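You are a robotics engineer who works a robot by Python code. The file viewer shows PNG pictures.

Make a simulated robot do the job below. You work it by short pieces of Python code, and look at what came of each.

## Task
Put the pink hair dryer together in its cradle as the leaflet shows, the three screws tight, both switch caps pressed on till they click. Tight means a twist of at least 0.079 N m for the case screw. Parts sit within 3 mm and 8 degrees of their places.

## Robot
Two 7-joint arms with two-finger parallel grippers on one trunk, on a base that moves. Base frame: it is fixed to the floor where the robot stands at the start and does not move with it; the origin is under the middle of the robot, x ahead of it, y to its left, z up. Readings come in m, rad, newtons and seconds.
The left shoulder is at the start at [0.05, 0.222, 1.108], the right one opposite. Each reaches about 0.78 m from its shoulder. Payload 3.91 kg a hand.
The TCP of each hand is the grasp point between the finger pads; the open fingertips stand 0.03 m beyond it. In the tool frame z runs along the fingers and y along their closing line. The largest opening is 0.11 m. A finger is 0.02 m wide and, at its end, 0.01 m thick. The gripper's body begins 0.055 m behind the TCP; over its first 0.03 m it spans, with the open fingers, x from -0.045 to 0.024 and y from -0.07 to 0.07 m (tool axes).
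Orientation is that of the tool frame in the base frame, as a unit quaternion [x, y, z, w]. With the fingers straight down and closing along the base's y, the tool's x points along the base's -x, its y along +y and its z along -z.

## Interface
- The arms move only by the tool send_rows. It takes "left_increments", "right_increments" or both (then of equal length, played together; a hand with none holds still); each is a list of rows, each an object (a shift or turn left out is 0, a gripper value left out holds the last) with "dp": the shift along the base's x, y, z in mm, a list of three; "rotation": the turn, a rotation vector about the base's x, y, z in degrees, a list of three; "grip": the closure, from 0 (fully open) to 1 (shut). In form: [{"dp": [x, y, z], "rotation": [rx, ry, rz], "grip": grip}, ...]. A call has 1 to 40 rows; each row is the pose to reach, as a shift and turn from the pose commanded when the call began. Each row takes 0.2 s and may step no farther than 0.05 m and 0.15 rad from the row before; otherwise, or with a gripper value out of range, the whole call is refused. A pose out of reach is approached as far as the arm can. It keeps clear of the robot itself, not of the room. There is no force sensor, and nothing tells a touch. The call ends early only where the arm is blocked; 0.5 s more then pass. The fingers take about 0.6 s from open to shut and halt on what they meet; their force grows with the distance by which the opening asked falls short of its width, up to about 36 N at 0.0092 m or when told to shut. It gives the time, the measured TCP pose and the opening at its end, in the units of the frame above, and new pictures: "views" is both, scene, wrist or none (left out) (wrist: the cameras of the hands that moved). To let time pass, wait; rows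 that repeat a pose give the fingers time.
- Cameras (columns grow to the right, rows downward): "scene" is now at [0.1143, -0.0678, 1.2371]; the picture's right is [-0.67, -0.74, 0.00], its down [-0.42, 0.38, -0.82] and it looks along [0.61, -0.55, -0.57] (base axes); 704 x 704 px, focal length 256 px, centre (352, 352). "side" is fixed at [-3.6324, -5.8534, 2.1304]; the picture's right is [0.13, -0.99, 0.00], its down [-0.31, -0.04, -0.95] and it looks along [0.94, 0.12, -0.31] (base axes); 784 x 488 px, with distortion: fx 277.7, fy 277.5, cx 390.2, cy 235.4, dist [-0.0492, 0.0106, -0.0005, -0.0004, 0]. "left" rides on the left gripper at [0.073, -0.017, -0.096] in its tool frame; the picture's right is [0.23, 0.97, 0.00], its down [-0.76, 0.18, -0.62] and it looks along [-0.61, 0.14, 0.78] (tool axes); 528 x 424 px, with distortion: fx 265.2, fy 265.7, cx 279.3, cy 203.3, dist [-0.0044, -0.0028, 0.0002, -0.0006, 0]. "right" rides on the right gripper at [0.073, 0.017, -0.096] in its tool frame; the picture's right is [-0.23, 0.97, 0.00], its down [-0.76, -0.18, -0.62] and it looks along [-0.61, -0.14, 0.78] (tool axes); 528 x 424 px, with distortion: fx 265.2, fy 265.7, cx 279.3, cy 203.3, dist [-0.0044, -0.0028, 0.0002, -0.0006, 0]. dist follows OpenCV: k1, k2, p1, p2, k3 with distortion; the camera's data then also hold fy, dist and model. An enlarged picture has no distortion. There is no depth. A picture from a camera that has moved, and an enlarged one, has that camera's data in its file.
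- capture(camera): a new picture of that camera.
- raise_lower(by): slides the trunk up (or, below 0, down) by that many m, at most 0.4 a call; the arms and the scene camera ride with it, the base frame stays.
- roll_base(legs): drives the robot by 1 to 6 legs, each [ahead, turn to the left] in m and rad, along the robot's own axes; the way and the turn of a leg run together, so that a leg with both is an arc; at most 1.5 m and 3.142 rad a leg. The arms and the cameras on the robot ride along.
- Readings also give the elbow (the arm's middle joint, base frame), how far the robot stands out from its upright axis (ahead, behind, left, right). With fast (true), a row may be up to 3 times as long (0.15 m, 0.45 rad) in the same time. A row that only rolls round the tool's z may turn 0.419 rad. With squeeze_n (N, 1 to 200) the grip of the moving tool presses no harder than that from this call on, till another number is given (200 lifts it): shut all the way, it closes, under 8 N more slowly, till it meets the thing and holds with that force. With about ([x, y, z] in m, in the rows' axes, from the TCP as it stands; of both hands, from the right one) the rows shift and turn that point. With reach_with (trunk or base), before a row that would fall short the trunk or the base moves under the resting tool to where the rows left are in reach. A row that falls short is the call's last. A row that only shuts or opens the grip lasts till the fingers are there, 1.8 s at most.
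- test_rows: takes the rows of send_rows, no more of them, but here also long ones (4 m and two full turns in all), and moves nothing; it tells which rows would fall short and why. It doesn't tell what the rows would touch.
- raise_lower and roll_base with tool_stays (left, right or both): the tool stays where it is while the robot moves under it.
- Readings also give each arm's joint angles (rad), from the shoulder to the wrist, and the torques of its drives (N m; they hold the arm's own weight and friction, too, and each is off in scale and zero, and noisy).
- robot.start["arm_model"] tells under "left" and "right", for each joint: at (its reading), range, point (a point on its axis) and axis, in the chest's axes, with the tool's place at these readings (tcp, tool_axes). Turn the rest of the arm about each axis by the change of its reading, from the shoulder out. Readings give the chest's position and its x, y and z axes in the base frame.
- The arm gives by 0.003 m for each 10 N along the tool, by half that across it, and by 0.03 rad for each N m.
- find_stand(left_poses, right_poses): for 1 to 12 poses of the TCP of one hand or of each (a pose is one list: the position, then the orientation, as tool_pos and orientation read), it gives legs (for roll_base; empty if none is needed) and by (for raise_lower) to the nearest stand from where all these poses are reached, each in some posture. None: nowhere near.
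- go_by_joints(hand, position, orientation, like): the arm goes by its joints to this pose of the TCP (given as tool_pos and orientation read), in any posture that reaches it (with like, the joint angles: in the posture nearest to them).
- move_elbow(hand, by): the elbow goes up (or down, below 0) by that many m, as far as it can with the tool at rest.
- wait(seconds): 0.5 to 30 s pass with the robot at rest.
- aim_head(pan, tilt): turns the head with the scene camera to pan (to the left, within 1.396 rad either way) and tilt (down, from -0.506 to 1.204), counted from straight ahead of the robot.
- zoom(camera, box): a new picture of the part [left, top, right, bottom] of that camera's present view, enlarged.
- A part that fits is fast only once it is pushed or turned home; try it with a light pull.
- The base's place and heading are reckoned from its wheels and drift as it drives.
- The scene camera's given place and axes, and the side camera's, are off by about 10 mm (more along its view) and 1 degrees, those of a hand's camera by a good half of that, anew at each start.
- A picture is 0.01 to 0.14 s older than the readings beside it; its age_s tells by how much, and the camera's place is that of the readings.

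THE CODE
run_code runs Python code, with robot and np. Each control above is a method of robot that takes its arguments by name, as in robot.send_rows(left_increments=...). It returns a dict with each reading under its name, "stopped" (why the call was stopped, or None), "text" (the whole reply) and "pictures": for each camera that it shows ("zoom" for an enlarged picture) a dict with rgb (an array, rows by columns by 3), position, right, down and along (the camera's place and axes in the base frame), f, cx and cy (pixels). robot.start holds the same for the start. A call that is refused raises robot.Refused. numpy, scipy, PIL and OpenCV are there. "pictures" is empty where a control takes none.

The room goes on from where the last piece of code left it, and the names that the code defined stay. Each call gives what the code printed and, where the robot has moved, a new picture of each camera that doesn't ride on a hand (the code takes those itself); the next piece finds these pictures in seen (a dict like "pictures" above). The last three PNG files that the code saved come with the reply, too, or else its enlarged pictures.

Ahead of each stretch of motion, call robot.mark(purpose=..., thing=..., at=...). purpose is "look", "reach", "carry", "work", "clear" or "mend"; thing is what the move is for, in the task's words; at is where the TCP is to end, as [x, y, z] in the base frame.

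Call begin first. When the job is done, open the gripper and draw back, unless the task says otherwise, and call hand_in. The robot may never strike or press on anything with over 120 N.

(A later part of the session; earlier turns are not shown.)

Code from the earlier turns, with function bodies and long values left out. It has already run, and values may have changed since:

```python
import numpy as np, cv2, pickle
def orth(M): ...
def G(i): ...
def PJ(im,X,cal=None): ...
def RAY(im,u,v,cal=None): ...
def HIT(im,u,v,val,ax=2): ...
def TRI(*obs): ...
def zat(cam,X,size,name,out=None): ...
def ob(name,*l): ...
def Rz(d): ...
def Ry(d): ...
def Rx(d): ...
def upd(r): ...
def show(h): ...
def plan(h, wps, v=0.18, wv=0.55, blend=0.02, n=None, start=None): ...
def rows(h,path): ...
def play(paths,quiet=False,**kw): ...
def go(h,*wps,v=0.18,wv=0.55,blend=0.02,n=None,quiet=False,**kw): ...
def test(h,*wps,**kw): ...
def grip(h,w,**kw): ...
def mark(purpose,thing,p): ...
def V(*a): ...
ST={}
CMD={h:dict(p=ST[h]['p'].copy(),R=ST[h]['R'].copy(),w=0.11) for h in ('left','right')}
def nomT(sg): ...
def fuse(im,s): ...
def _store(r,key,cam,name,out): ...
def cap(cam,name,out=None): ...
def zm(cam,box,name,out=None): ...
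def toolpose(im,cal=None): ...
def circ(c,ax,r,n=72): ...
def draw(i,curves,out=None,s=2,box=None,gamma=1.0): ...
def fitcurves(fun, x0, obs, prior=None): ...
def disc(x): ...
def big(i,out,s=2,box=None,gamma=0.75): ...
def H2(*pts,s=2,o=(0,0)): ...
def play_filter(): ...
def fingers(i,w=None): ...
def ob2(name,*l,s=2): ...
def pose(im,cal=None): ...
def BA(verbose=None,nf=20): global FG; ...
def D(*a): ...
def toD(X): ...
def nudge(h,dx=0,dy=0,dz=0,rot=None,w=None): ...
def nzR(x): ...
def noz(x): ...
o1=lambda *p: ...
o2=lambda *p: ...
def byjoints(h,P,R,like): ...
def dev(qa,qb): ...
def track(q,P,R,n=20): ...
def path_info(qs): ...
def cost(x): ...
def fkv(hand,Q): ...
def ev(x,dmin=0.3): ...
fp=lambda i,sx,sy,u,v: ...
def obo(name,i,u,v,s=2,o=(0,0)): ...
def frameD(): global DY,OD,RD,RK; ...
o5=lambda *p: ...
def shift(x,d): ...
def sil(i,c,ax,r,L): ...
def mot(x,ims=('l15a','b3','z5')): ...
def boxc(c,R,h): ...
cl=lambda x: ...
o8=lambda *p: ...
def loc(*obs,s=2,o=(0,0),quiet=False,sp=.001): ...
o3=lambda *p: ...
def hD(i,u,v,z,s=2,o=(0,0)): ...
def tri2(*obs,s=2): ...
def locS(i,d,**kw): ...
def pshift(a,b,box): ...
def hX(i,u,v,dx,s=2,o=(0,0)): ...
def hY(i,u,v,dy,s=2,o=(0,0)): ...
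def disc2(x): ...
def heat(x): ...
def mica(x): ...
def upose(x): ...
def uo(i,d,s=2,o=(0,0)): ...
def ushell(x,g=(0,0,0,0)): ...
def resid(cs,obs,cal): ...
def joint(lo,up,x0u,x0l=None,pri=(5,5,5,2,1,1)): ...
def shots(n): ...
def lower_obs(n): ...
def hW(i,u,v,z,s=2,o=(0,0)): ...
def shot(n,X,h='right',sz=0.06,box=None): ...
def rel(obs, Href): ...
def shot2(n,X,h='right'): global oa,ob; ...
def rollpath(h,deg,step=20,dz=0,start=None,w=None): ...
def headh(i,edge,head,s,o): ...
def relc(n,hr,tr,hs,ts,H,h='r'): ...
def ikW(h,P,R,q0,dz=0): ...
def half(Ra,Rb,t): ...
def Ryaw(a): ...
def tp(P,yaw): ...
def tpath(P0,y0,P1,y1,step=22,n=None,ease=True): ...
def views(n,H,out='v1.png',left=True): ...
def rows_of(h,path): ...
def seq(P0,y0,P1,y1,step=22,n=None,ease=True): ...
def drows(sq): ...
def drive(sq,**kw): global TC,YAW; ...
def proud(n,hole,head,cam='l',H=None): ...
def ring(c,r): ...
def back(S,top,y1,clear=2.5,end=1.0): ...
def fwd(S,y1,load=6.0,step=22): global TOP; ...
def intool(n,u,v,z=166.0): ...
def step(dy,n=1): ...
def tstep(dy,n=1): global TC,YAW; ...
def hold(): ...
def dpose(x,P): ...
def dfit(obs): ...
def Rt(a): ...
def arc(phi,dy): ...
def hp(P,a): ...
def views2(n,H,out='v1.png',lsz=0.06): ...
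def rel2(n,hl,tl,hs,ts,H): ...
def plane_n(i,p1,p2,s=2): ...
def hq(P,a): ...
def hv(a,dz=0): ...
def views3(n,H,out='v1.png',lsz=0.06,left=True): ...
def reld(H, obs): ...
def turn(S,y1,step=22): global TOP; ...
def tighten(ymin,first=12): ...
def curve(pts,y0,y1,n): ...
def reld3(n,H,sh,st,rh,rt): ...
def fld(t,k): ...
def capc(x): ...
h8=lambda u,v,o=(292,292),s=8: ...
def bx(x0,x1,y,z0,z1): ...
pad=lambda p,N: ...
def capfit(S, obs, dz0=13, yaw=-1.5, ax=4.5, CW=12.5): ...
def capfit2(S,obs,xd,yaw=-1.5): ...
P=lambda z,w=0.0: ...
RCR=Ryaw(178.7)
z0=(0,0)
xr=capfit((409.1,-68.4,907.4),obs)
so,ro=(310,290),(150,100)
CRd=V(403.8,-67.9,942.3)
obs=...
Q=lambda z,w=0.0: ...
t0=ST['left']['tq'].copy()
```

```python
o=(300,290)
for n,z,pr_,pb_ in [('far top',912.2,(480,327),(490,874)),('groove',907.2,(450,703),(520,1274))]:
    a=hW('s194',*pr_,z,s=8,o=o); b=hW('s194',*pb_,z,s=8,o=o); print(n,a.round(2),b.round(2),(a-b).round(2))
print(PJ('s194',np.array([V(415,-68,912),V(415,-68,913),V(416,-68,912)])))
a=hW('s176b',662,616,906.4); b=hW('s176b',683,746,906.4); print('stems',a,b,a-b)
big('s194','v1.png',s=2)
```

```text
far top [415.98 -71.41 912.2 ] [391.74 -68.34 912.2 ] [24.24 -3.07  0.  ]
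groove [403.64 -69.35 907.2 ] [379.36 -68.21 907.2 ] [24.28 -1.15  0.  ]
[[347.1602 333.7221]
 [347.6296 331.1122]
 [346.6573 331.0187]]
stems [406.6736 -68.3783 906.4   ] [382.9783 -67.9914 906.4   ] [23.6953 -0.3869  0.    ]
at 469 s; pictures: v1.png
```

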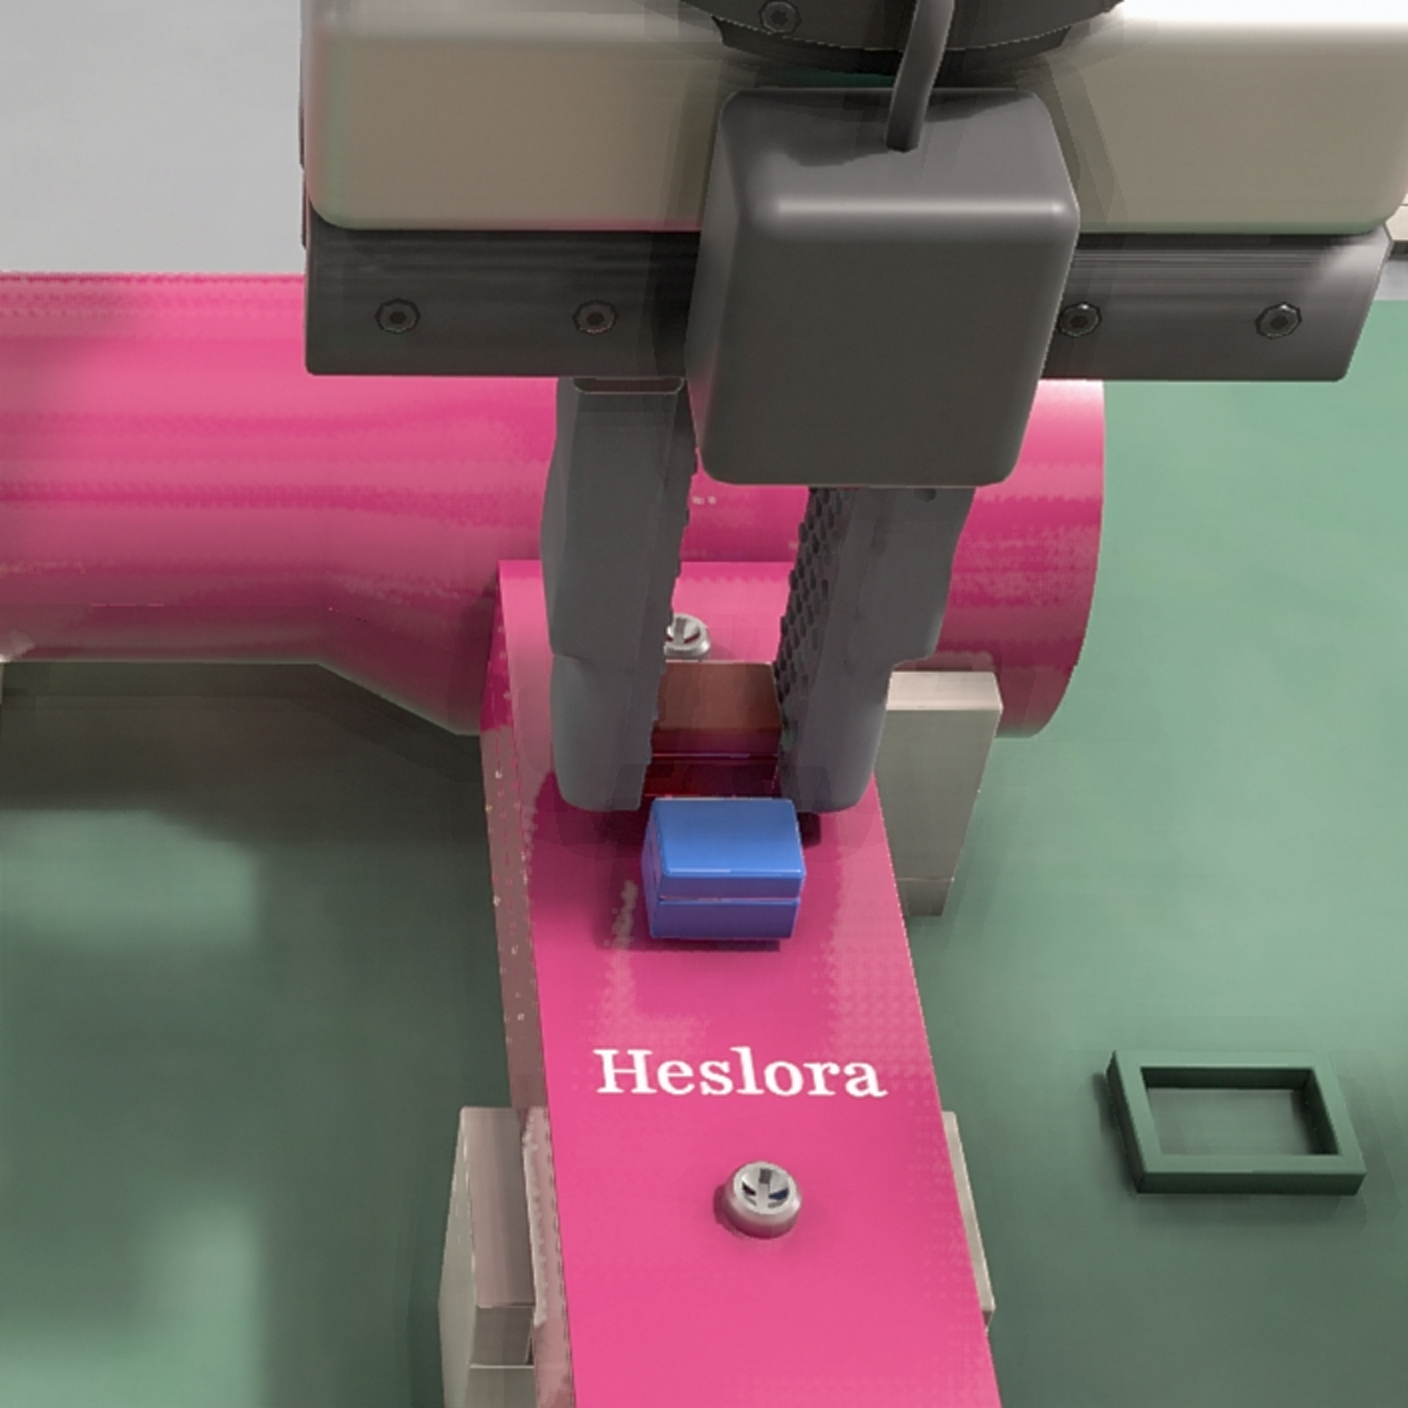

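```python
zm('scene',[340,305,465,430],'s194b')
r=play({'left':[Q(932.5),Q(936),Q(938.5),Q(940.4)]}); print(ST['left']['tq'])
zm('scene',[340,305,465,430],'s195b')
print('handle end',pshift('s194b','s195b',[250,480,480,700]),'mat',pshift('s194b','s195b',[510,440,660,540]))
zat('scene',V(409,-68.4,912),0.1,'s195')
draw('s195',[],'v1.png',s=8,box=[300,290,430,460],gamma=0.6)
```

```text
left t 469.9 p [404.4 -68.2 940.6] err [ 0.3 -0.5  0.2] rerr [-0.11 -0.02  0.28] w 17.7 q [ 1.71  0.04 -1.66  1.49 -1.42  1.5   1.42] chest [   2.4    1.3 1106.5]
[12.85  0.78  6.18 -0.16  0.37 -0.06 -0.03]
handle end (array([ 0.47, -5.72], dtype=float32), 0.984) mat (array([0.54, 0.33], dtype=float32), 0.996)
at 470 s; pictures: scene, side, v1.png
```

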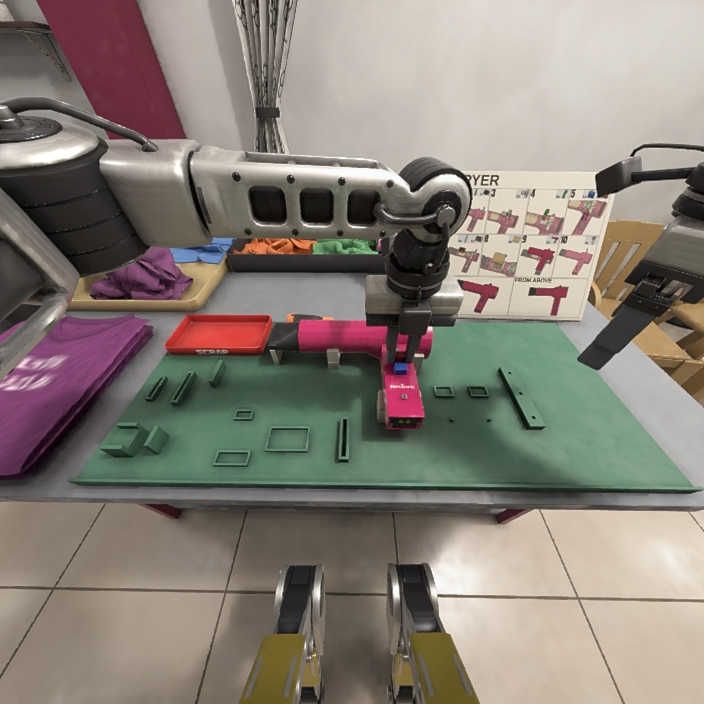

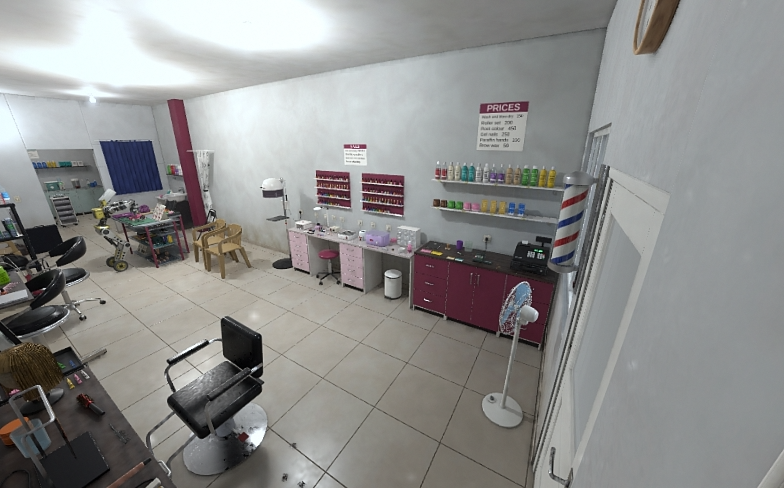

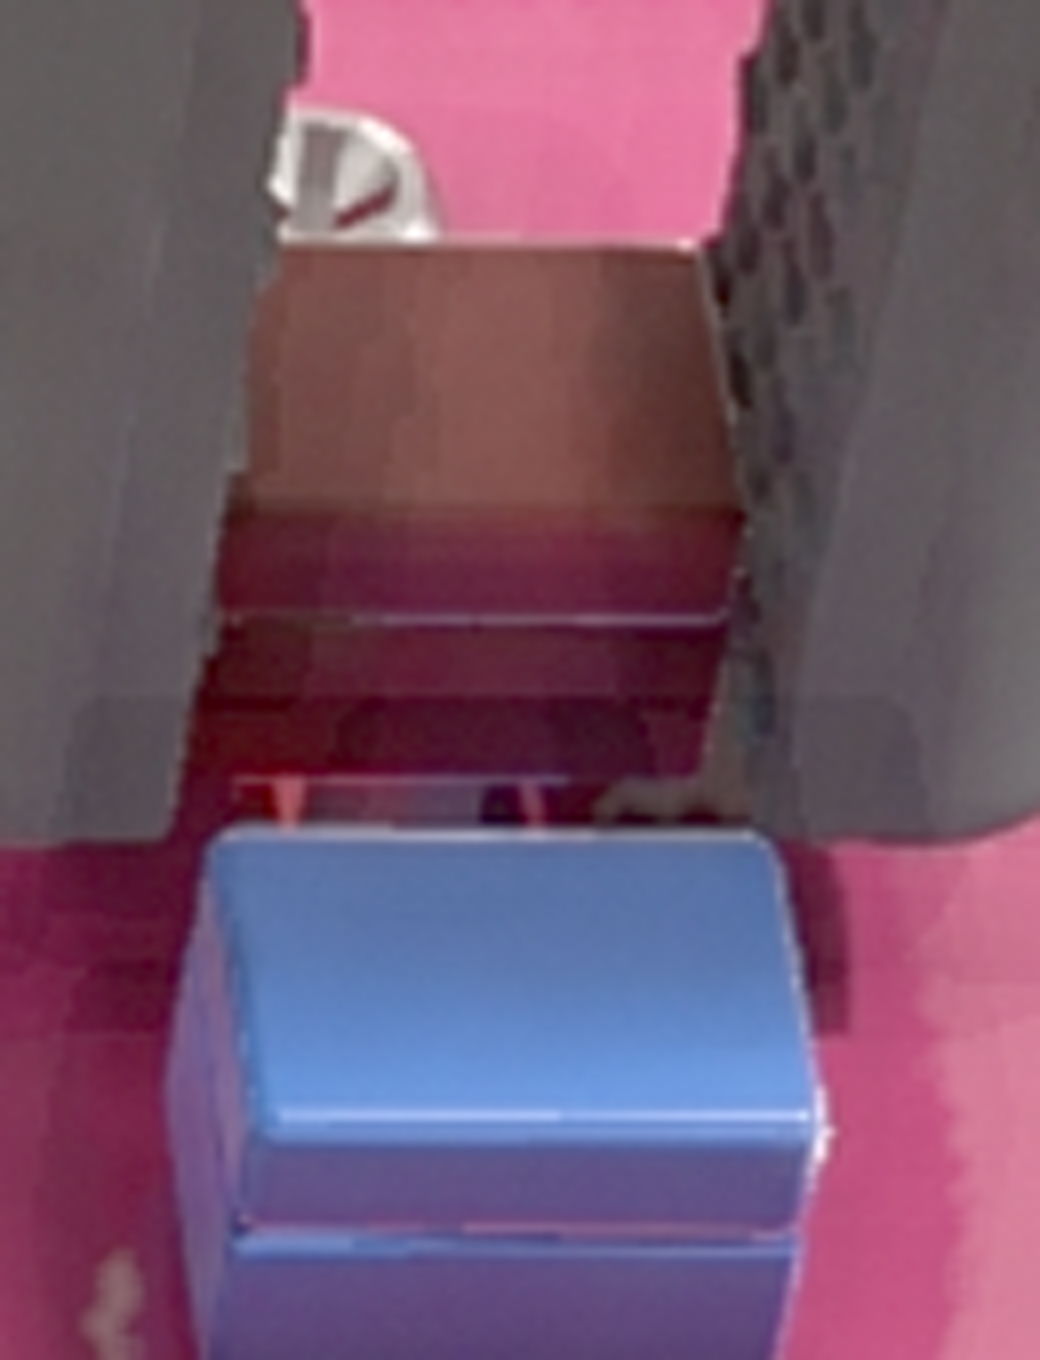

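```python
Q=lambda z,w=0.0:dict(p=V(404.4,-67.8,z),R=RCR,w=w)
r=play({'left':[Q(938),Q(935),Q(932),Q(929.5),Q(928)]}); print(ST['left']['tq'])
zat('scene',V(409,-68.4,912),0.1,'s196')
draw('s196',[],'v1.png',s=8,box=[300,290,430,460],gamma=0.6)
print('red',pshift('s194','s196',[338,322,384,392]),'blue',pshift('s194','s196',[325,394,405,470]),'screw',pshift('s194','s196',[338,300,362,326]))
```

```text
left t 470.9 p [404.8 -68.8 934.2] err [ 0.4 -1.   6.2] rerr [-0.16 -0.38  0.25] w 17.7 q [ 1.7   0.04 -1.67  1.49 -1.44  1.48  1.42] chest [   1.5    1.5 1106.7]
[ 7.76 -0.92  2.67 -0.12  0.2  -0.32 -0.02]
red (array([-0.49,  1.04], dtype=float32), 0.948) blue (array([-0.39,  0.43], dtype=float32), 0.979) screw (array([-0.5,  0.4], dtype=float32), 0.869)
at 471 s; pictures: scene, side, v1.png
```

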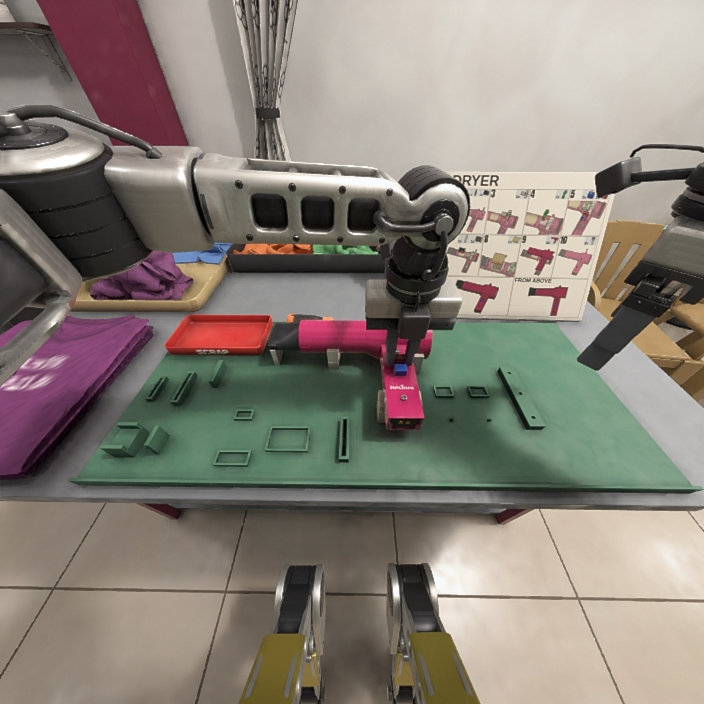

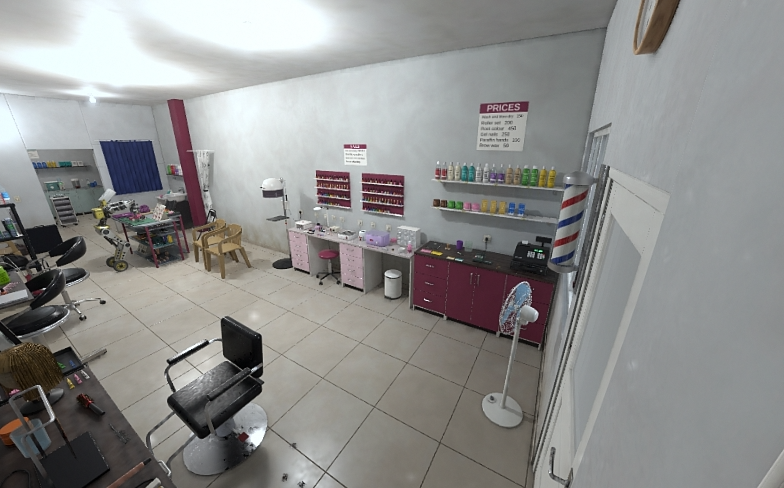

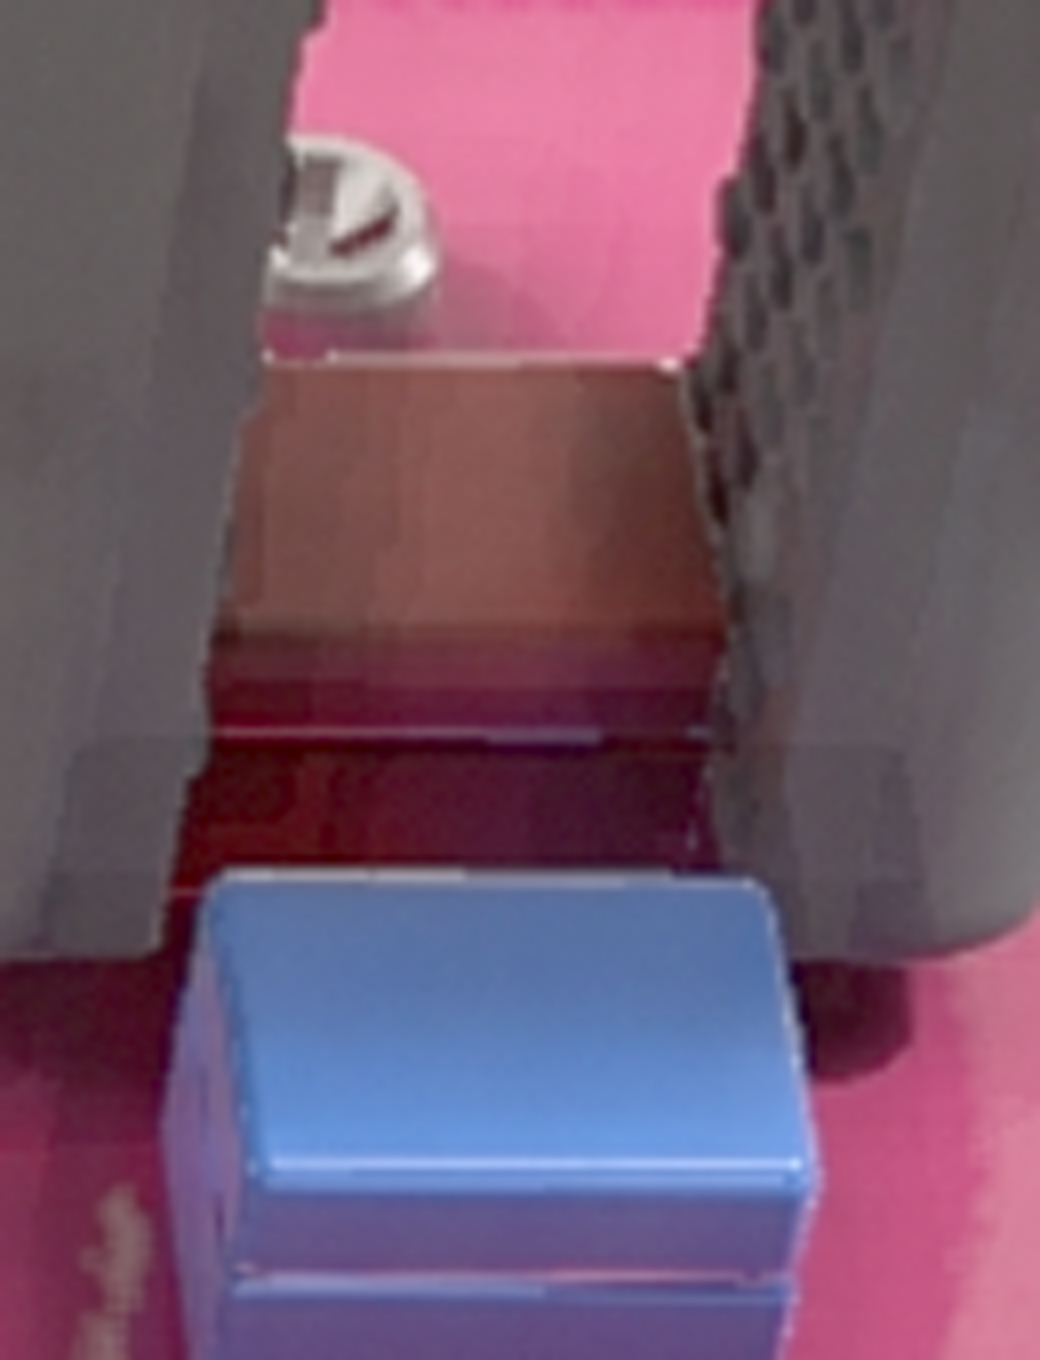

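```python
zat('left',V(397,-68.4,910),0.06,'l196')
big('l196','v1.png',s=2.5,gamma=0.6)
o=(300,290)
for n,z,pr_,pb_ in [('far top',912.2,(480,359),(490,876)),('groove',907.2,(450,735),(520,1276))]:
    a=hW('s196',*pr_,z,s=8,o=o); b=hW('s196',*pb_,z,s=8,o=o); print(n,a.round(2),b.round(2),(a-b).round(2))
```

```text
far top [414.64 -71.11 912.2 ] [391.78 -68.24 912.2 ] [22.86 -2.87  0.  ]
groove [402.35 -69.06 907.2 ] [379.4 -68.1 907.2] [22.95 -0.96  0.  ]
at 471 s; pictures: v1.png
```

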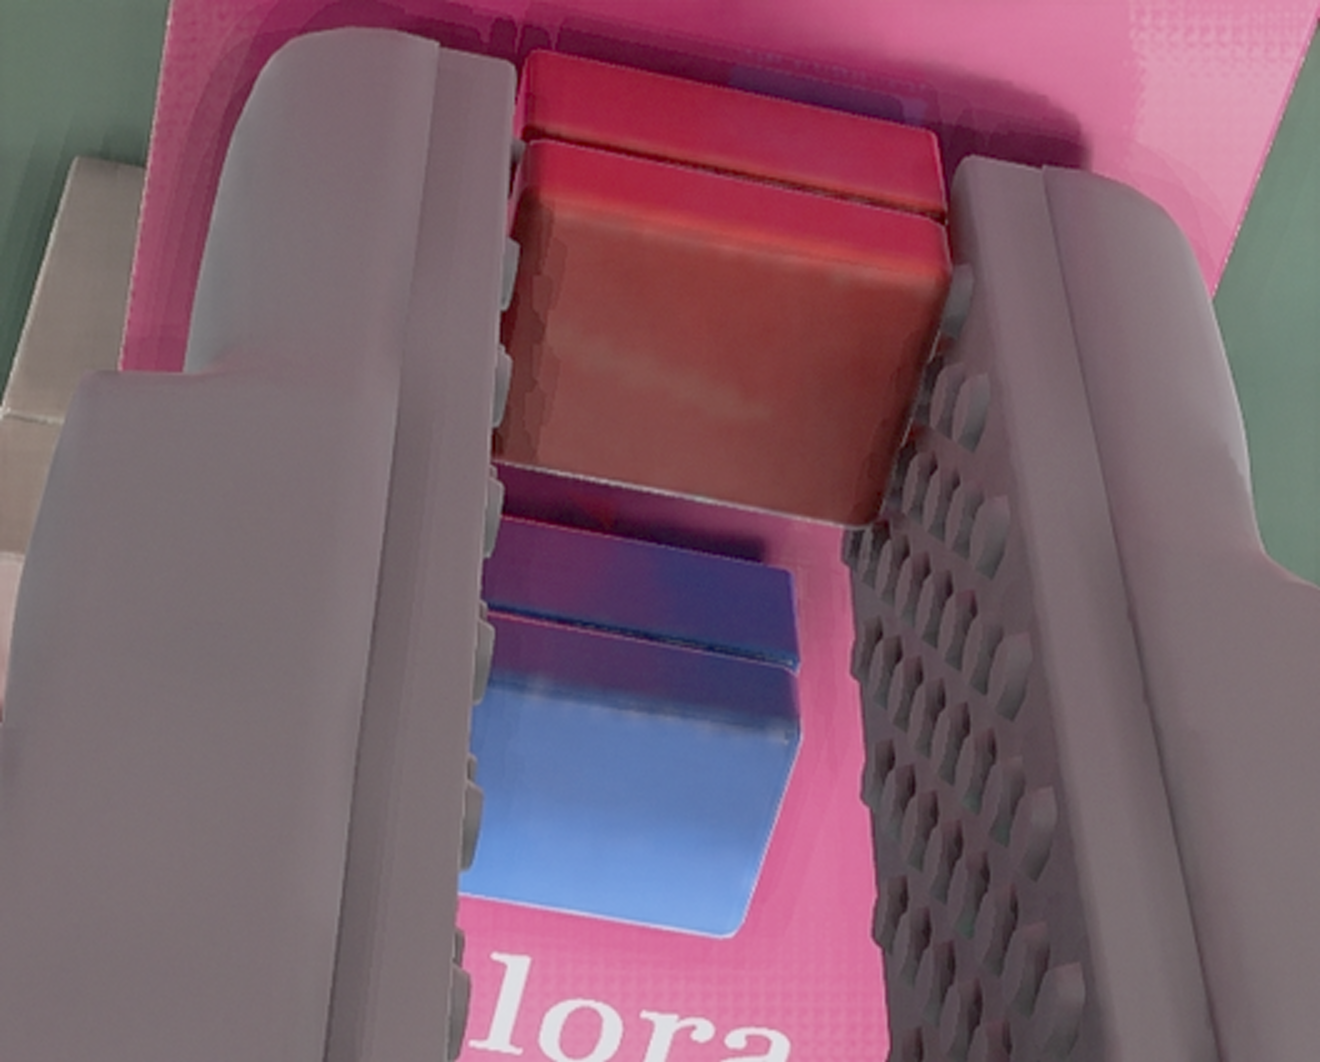

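```python
def pairfit(li,si,L,Sx,zb):
    # L/Sx: list of (z above cap bottom, red px, blue px, s, o)
    A=[];b=[]
    for im,obs,z0 in ((li,L,zb),(si,Sx,899.7)):
        for dz,pr_,pb_,s,o in obs:
            a=hW(im,*pr_,z0+dz,s=s,o=o); c=hW(im,*pb_,z0+dz,s=s,o=o); c1=hW(im,*pb_,z0+dz+1,s=s,o=o)
            ax=Rz(-1.4)[:,0]; app=(a-c)@ax; k=-(c1-c)@ax   # pitch = app + k*(blue higher by 1 mm)
            print(im,dz,a.round(1),c.round(1),round(app,2),round(k,2)); A.append([1,-k]); b.append(app)
    x=np.linalg.lstsq(np.array(A),np.array(b),rcond=None)[0]; print('pitch %.2f, blue higher by %.2f'%tuple(x)); return x
p_,R_l=toolpose('l196'); print(p_*1e3)
zb=p_[2]*1e3-33.3
pairfit('l196','s196',[(0,(730,89),(650,543),2.5,z0),(7.5,(740,179),(650,641),2.5,z0),(12.5,(700,498),(600,917),2.5,z0)],[(12.5,(480,359),(490,876),8,o),(7.5,(450,735),(520,1276),8,o)],zb)
# the same for the first press
big('l194','v1.png',s=2.5,gamma=0.6)
```

```text
[404.5367 -68.3005 934.0385]
l196 0 [413.5 -68.2 900.7] [390.2 -69.4 900.7] 23.28 -0.66
l196 7.5 [413.3 -68.5 908.2] [389.9 -69.4 908.2] 23.29 -0.7
l196 12.5 [401.1 -69.3 913.2] [377.7 -69.5 913.2] 23.4 -0.84
s196 12.5 [414.6 -71.1 912.2] [391.8 -68.2 912.2] 22.92 0.89
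s196 7.5 [402.3 -69.1 907.2] [379.4 -68.1 907.2] 22.97 0.83
pitch 23.15, blue higher by 0.24
at 471 s; pictures: v1.png
```

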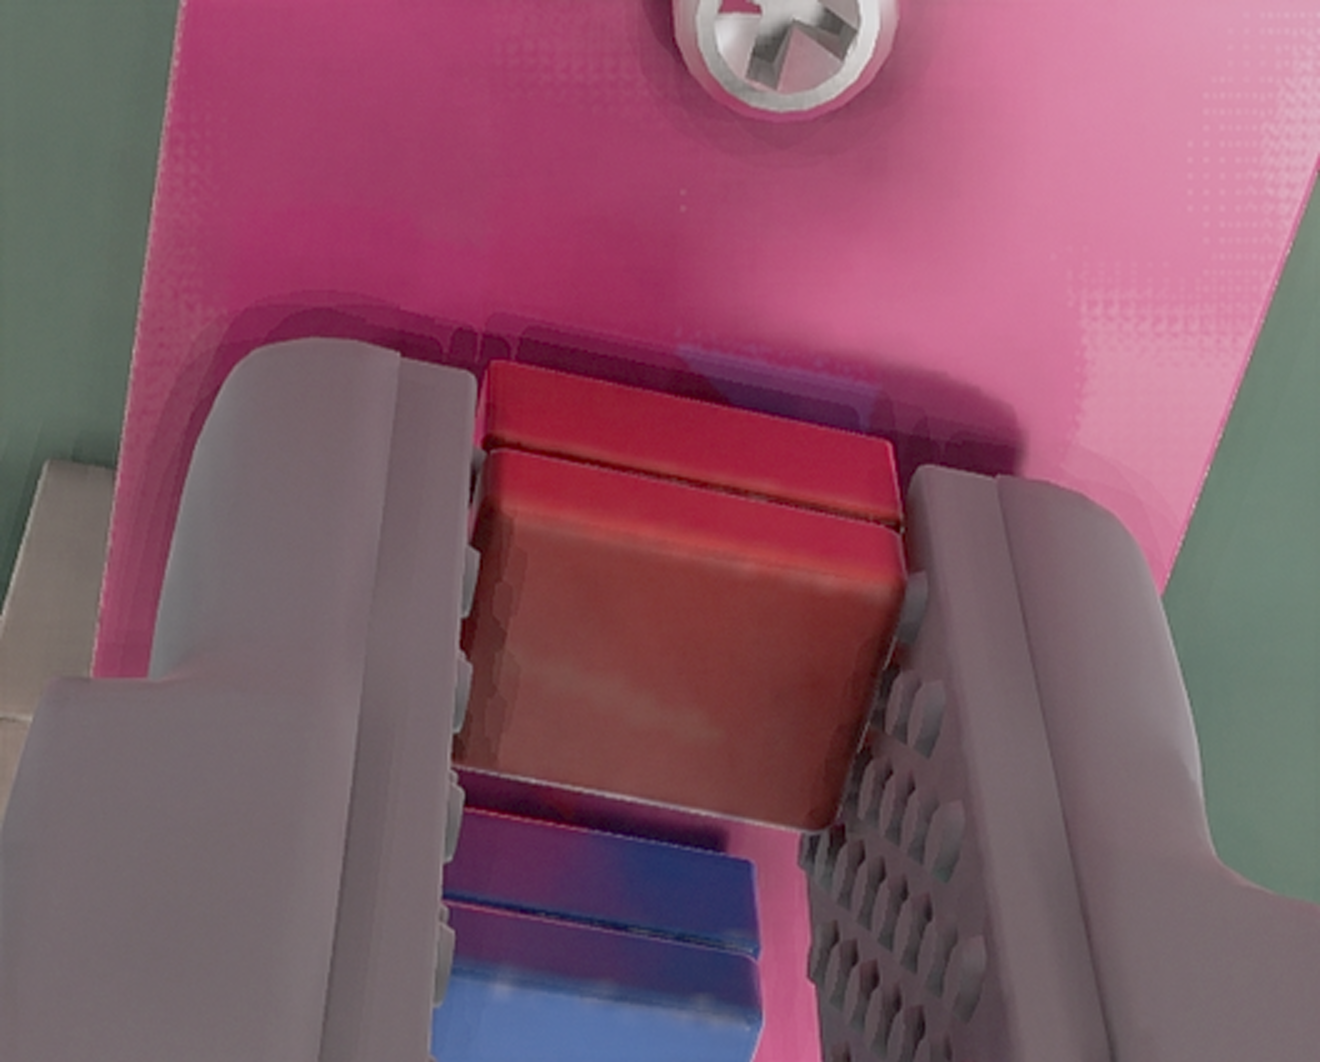

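```python
pairfit('l194','s194',[(0,(690,400),(610,833),2.5,z0),(7.5,(700,489),(610,931),2.5,z0)],[(12.5,(480,327),(490,874),8,o),(7.5,(450,703),(520,1274),8,o)],zb+1.2)
zm('scene',[340,305,465,430],'s196b')
r=play({'left':[Q(931.5),Q(935),Q(937.5),Q(939.5)]}); print(ST['left']['tq'])
zm('scene',[340,305,465,430],'s197b')
print('handle end',pshift('s196b','s197b',[250,480,480,700]),'mat',pshift('s196b','s197b',[510,440,660,540]))
zat('scene',V(409,-68.4,912),0.1,'s197'); zat('left',V(397,-68.4,910),0.06,'l197')
draw('s197',[],'v1.png',s=8,box=[300,290,430,460],gamma=0.6); big('l197','v2.png',s=2.5,gamma=0.6)
```

```text
l194 0 [413.7 -68.6 901.9] [391.3 -69.5 901.9] 22.44 -0.65
l194 7.5 [413.5 -68.9 909.4] [391.  -69.5 909.4] 22.52 -0.7
s194 12.5 [416.  -71.4 912.2] [391.7 -68.3 912.2] 24.31 0.89
s194 7.5 [403.6 -69.4 907.2] [379.4 -68.2 907.2] 24.3 0.83
pitch 23.29, blue higher by -1.19
left t 472.0 p [405.  -67.7 937.7] err [ 0.6  0.1 -1.8] rerr [ 0.04 -0.23  0.14] w 17.7 q [ 1.71  0.04 -1.66  1.49 -1.43  1.49  1.42] chest [   2.5    1.3 1106.4]
[12.29  0.29  6.26 -0.31  0.69  0.16 -0.07]
handle end (array([ 0.16, -2.68], dtype=float32), 0.992) mat (array([0.41, 0.15], dtype=float32), 0.995)
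at 472 s; pictures: scene, side, v1.png, v2.png
```

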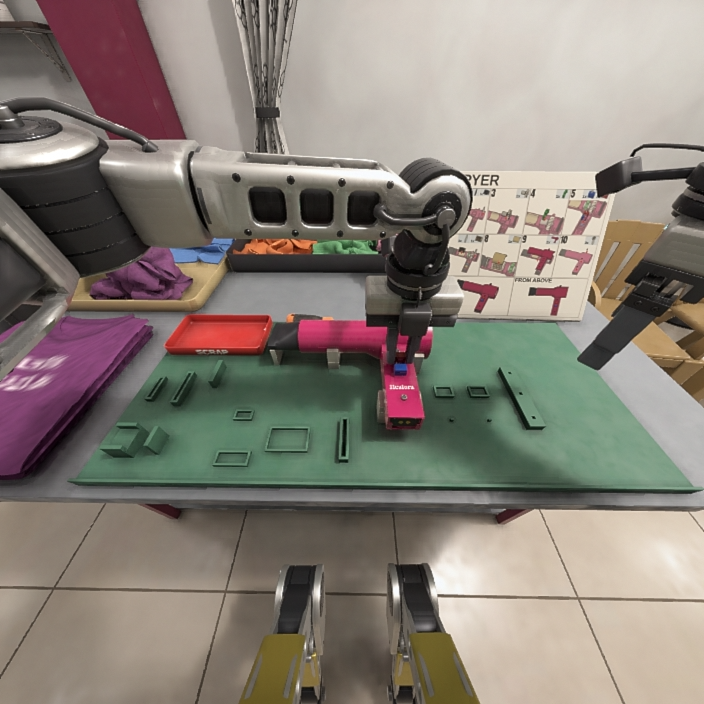

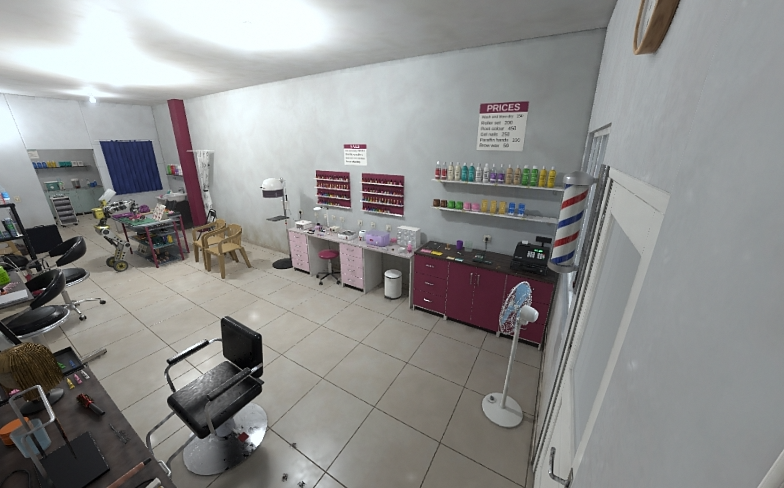

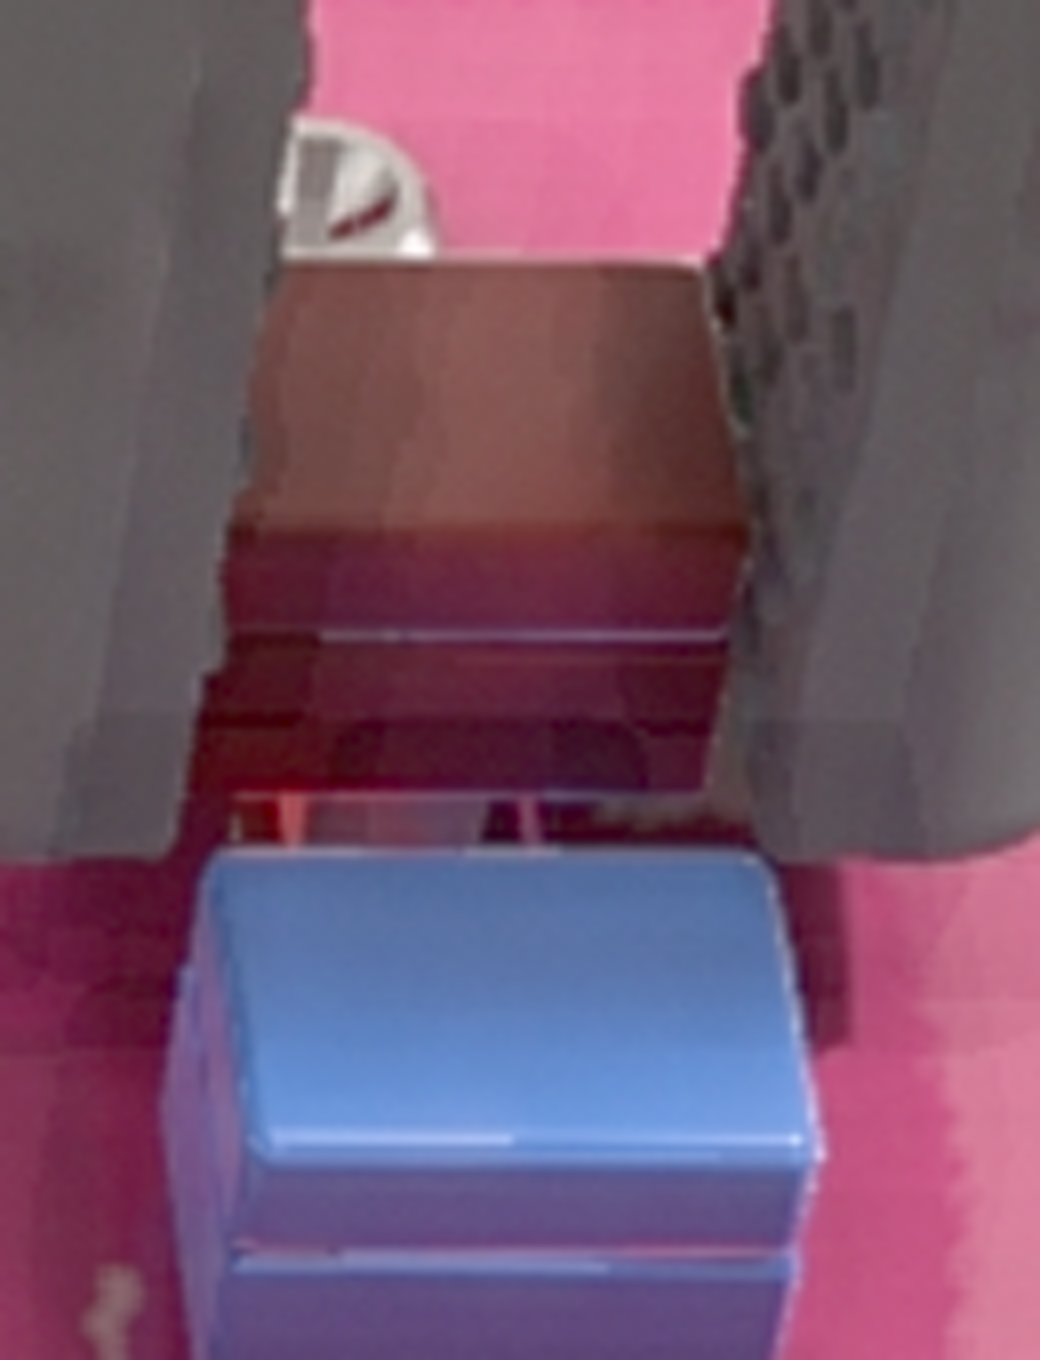

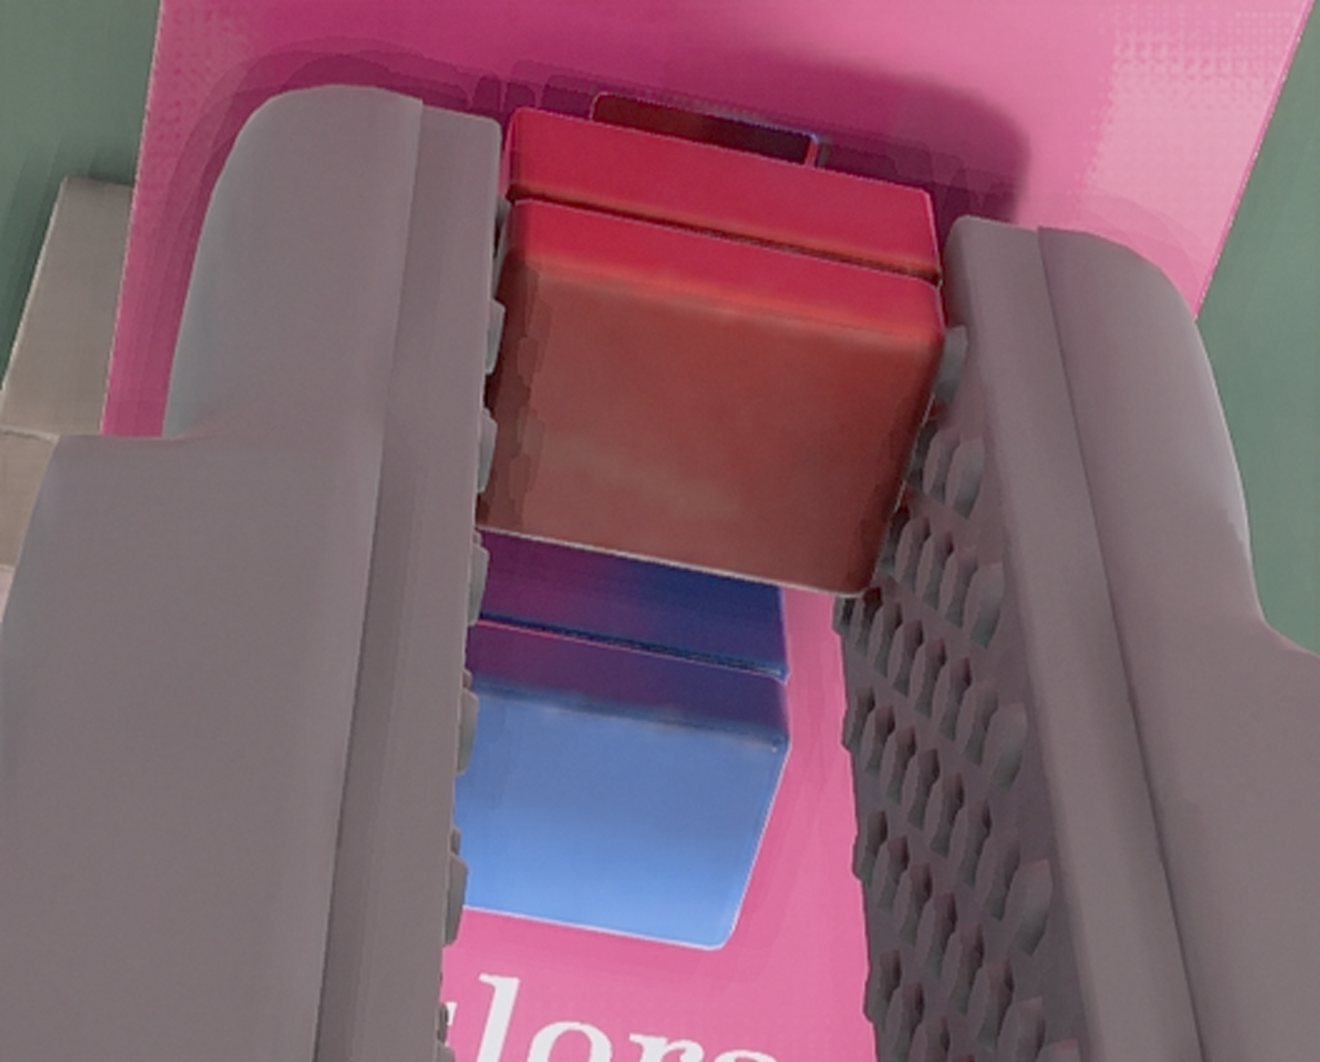

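```python
r=play({'left':[Q(937),Q(934),Q(931),Q(929),Q(929),Q(931.5),Q(933.5)]}); print(ST['left']['tq'])
zat('scene',V(409,-68.4,912),0.1,'s198')
draw('s198',[],'v1.png',s=8,box=[300,290,430,460],gamma=0.6)
```

```text
left t 473.7 p [404.9 -69.8 933.4] err [ 0.5 -2.  -0.1] rerr [ 0.02 -0.11  0.14] w 17.7 q [ 1.7   0.04 -1.67  1.48 -1.43  1.49  1.41] chest [   2.     1.4 1106.4]
[12.31  0.52  5.49 -0.64  0.21  0.07 -0.09]
at 474 s; pictures: scene, side, v1.png
```

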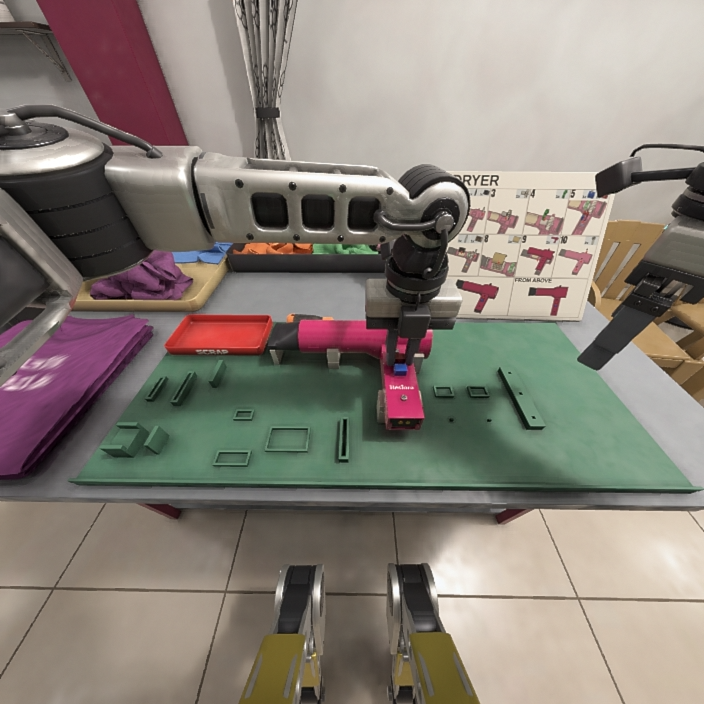

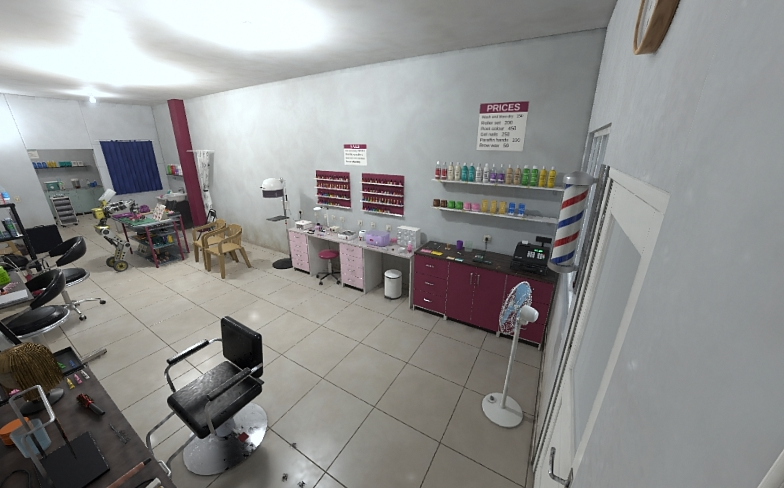

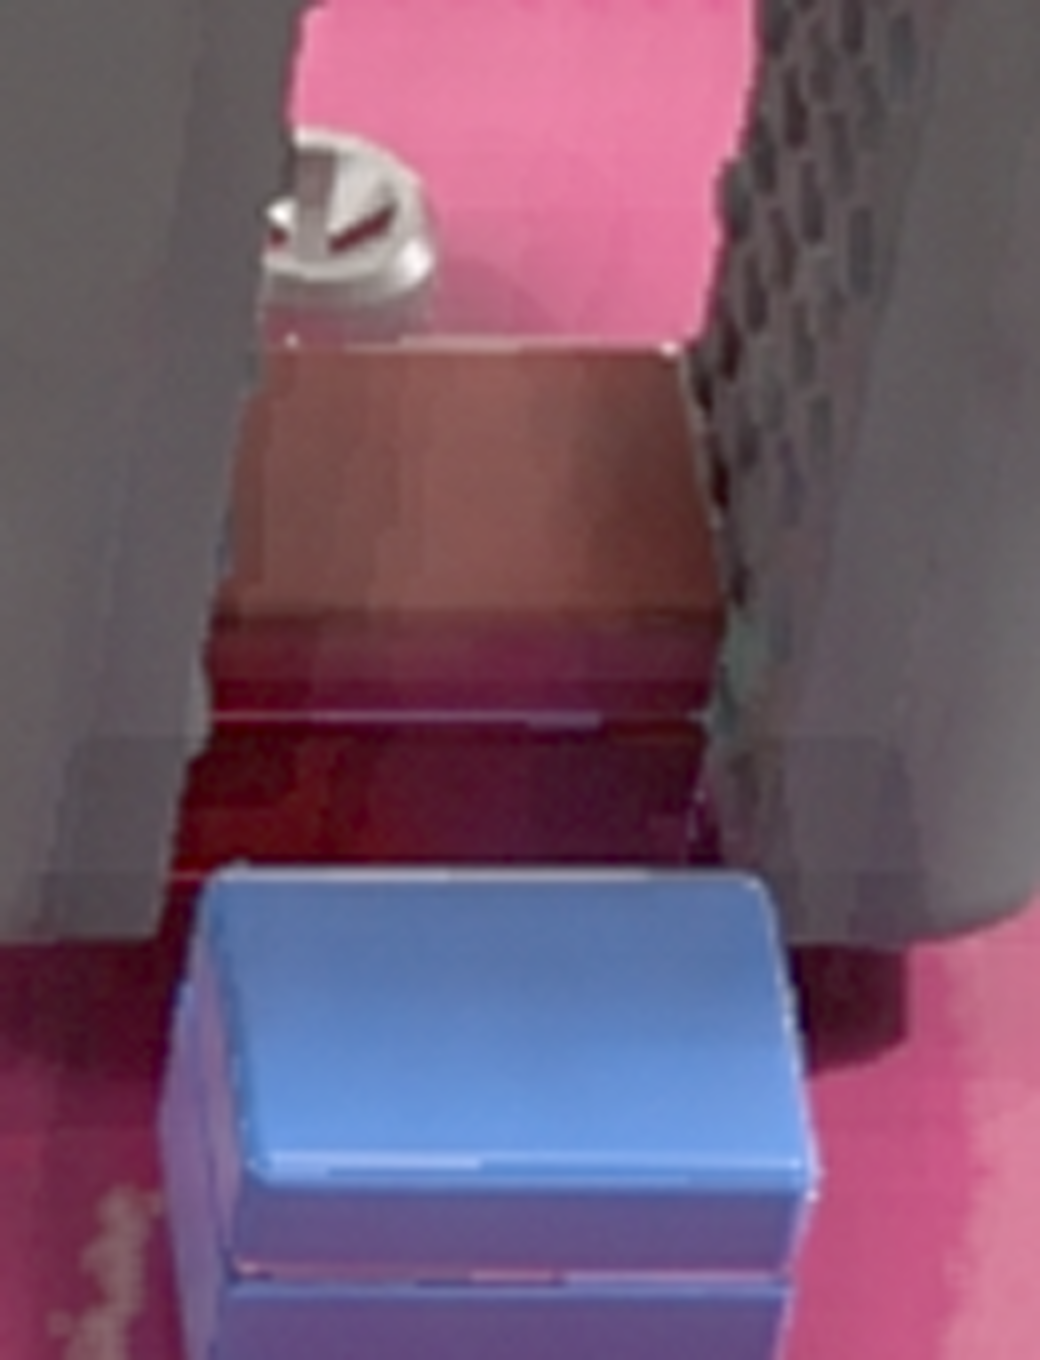

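```python
mark('clear','red switch cap',V(350,290,1030))
r=grip('left',0.032)
zat('scene',V(409,-68.4,912),0.1,'s199'); zat('left',V(397,-68.4,910),0.06,'l199')
draw('s199',[],'v1.png',s=8,box=[300,290,430,460],gamma=0.6); big('l199','v2.png',s=2.5,gamma=0.6)
```

```text
left t 474.3 p [405.4 -69.4 932.6] err [ 1.  -1.6 -0.9] rerr [ 0.02 -0.11  0.14] w 32.4 q [ 1.7   0.04 -1.67  1.48 -1.43  1.48  1.41] chest [   2.     1.4 1106.5]
at 474 s; pictures: scene, side, v1.png, v2.png
```

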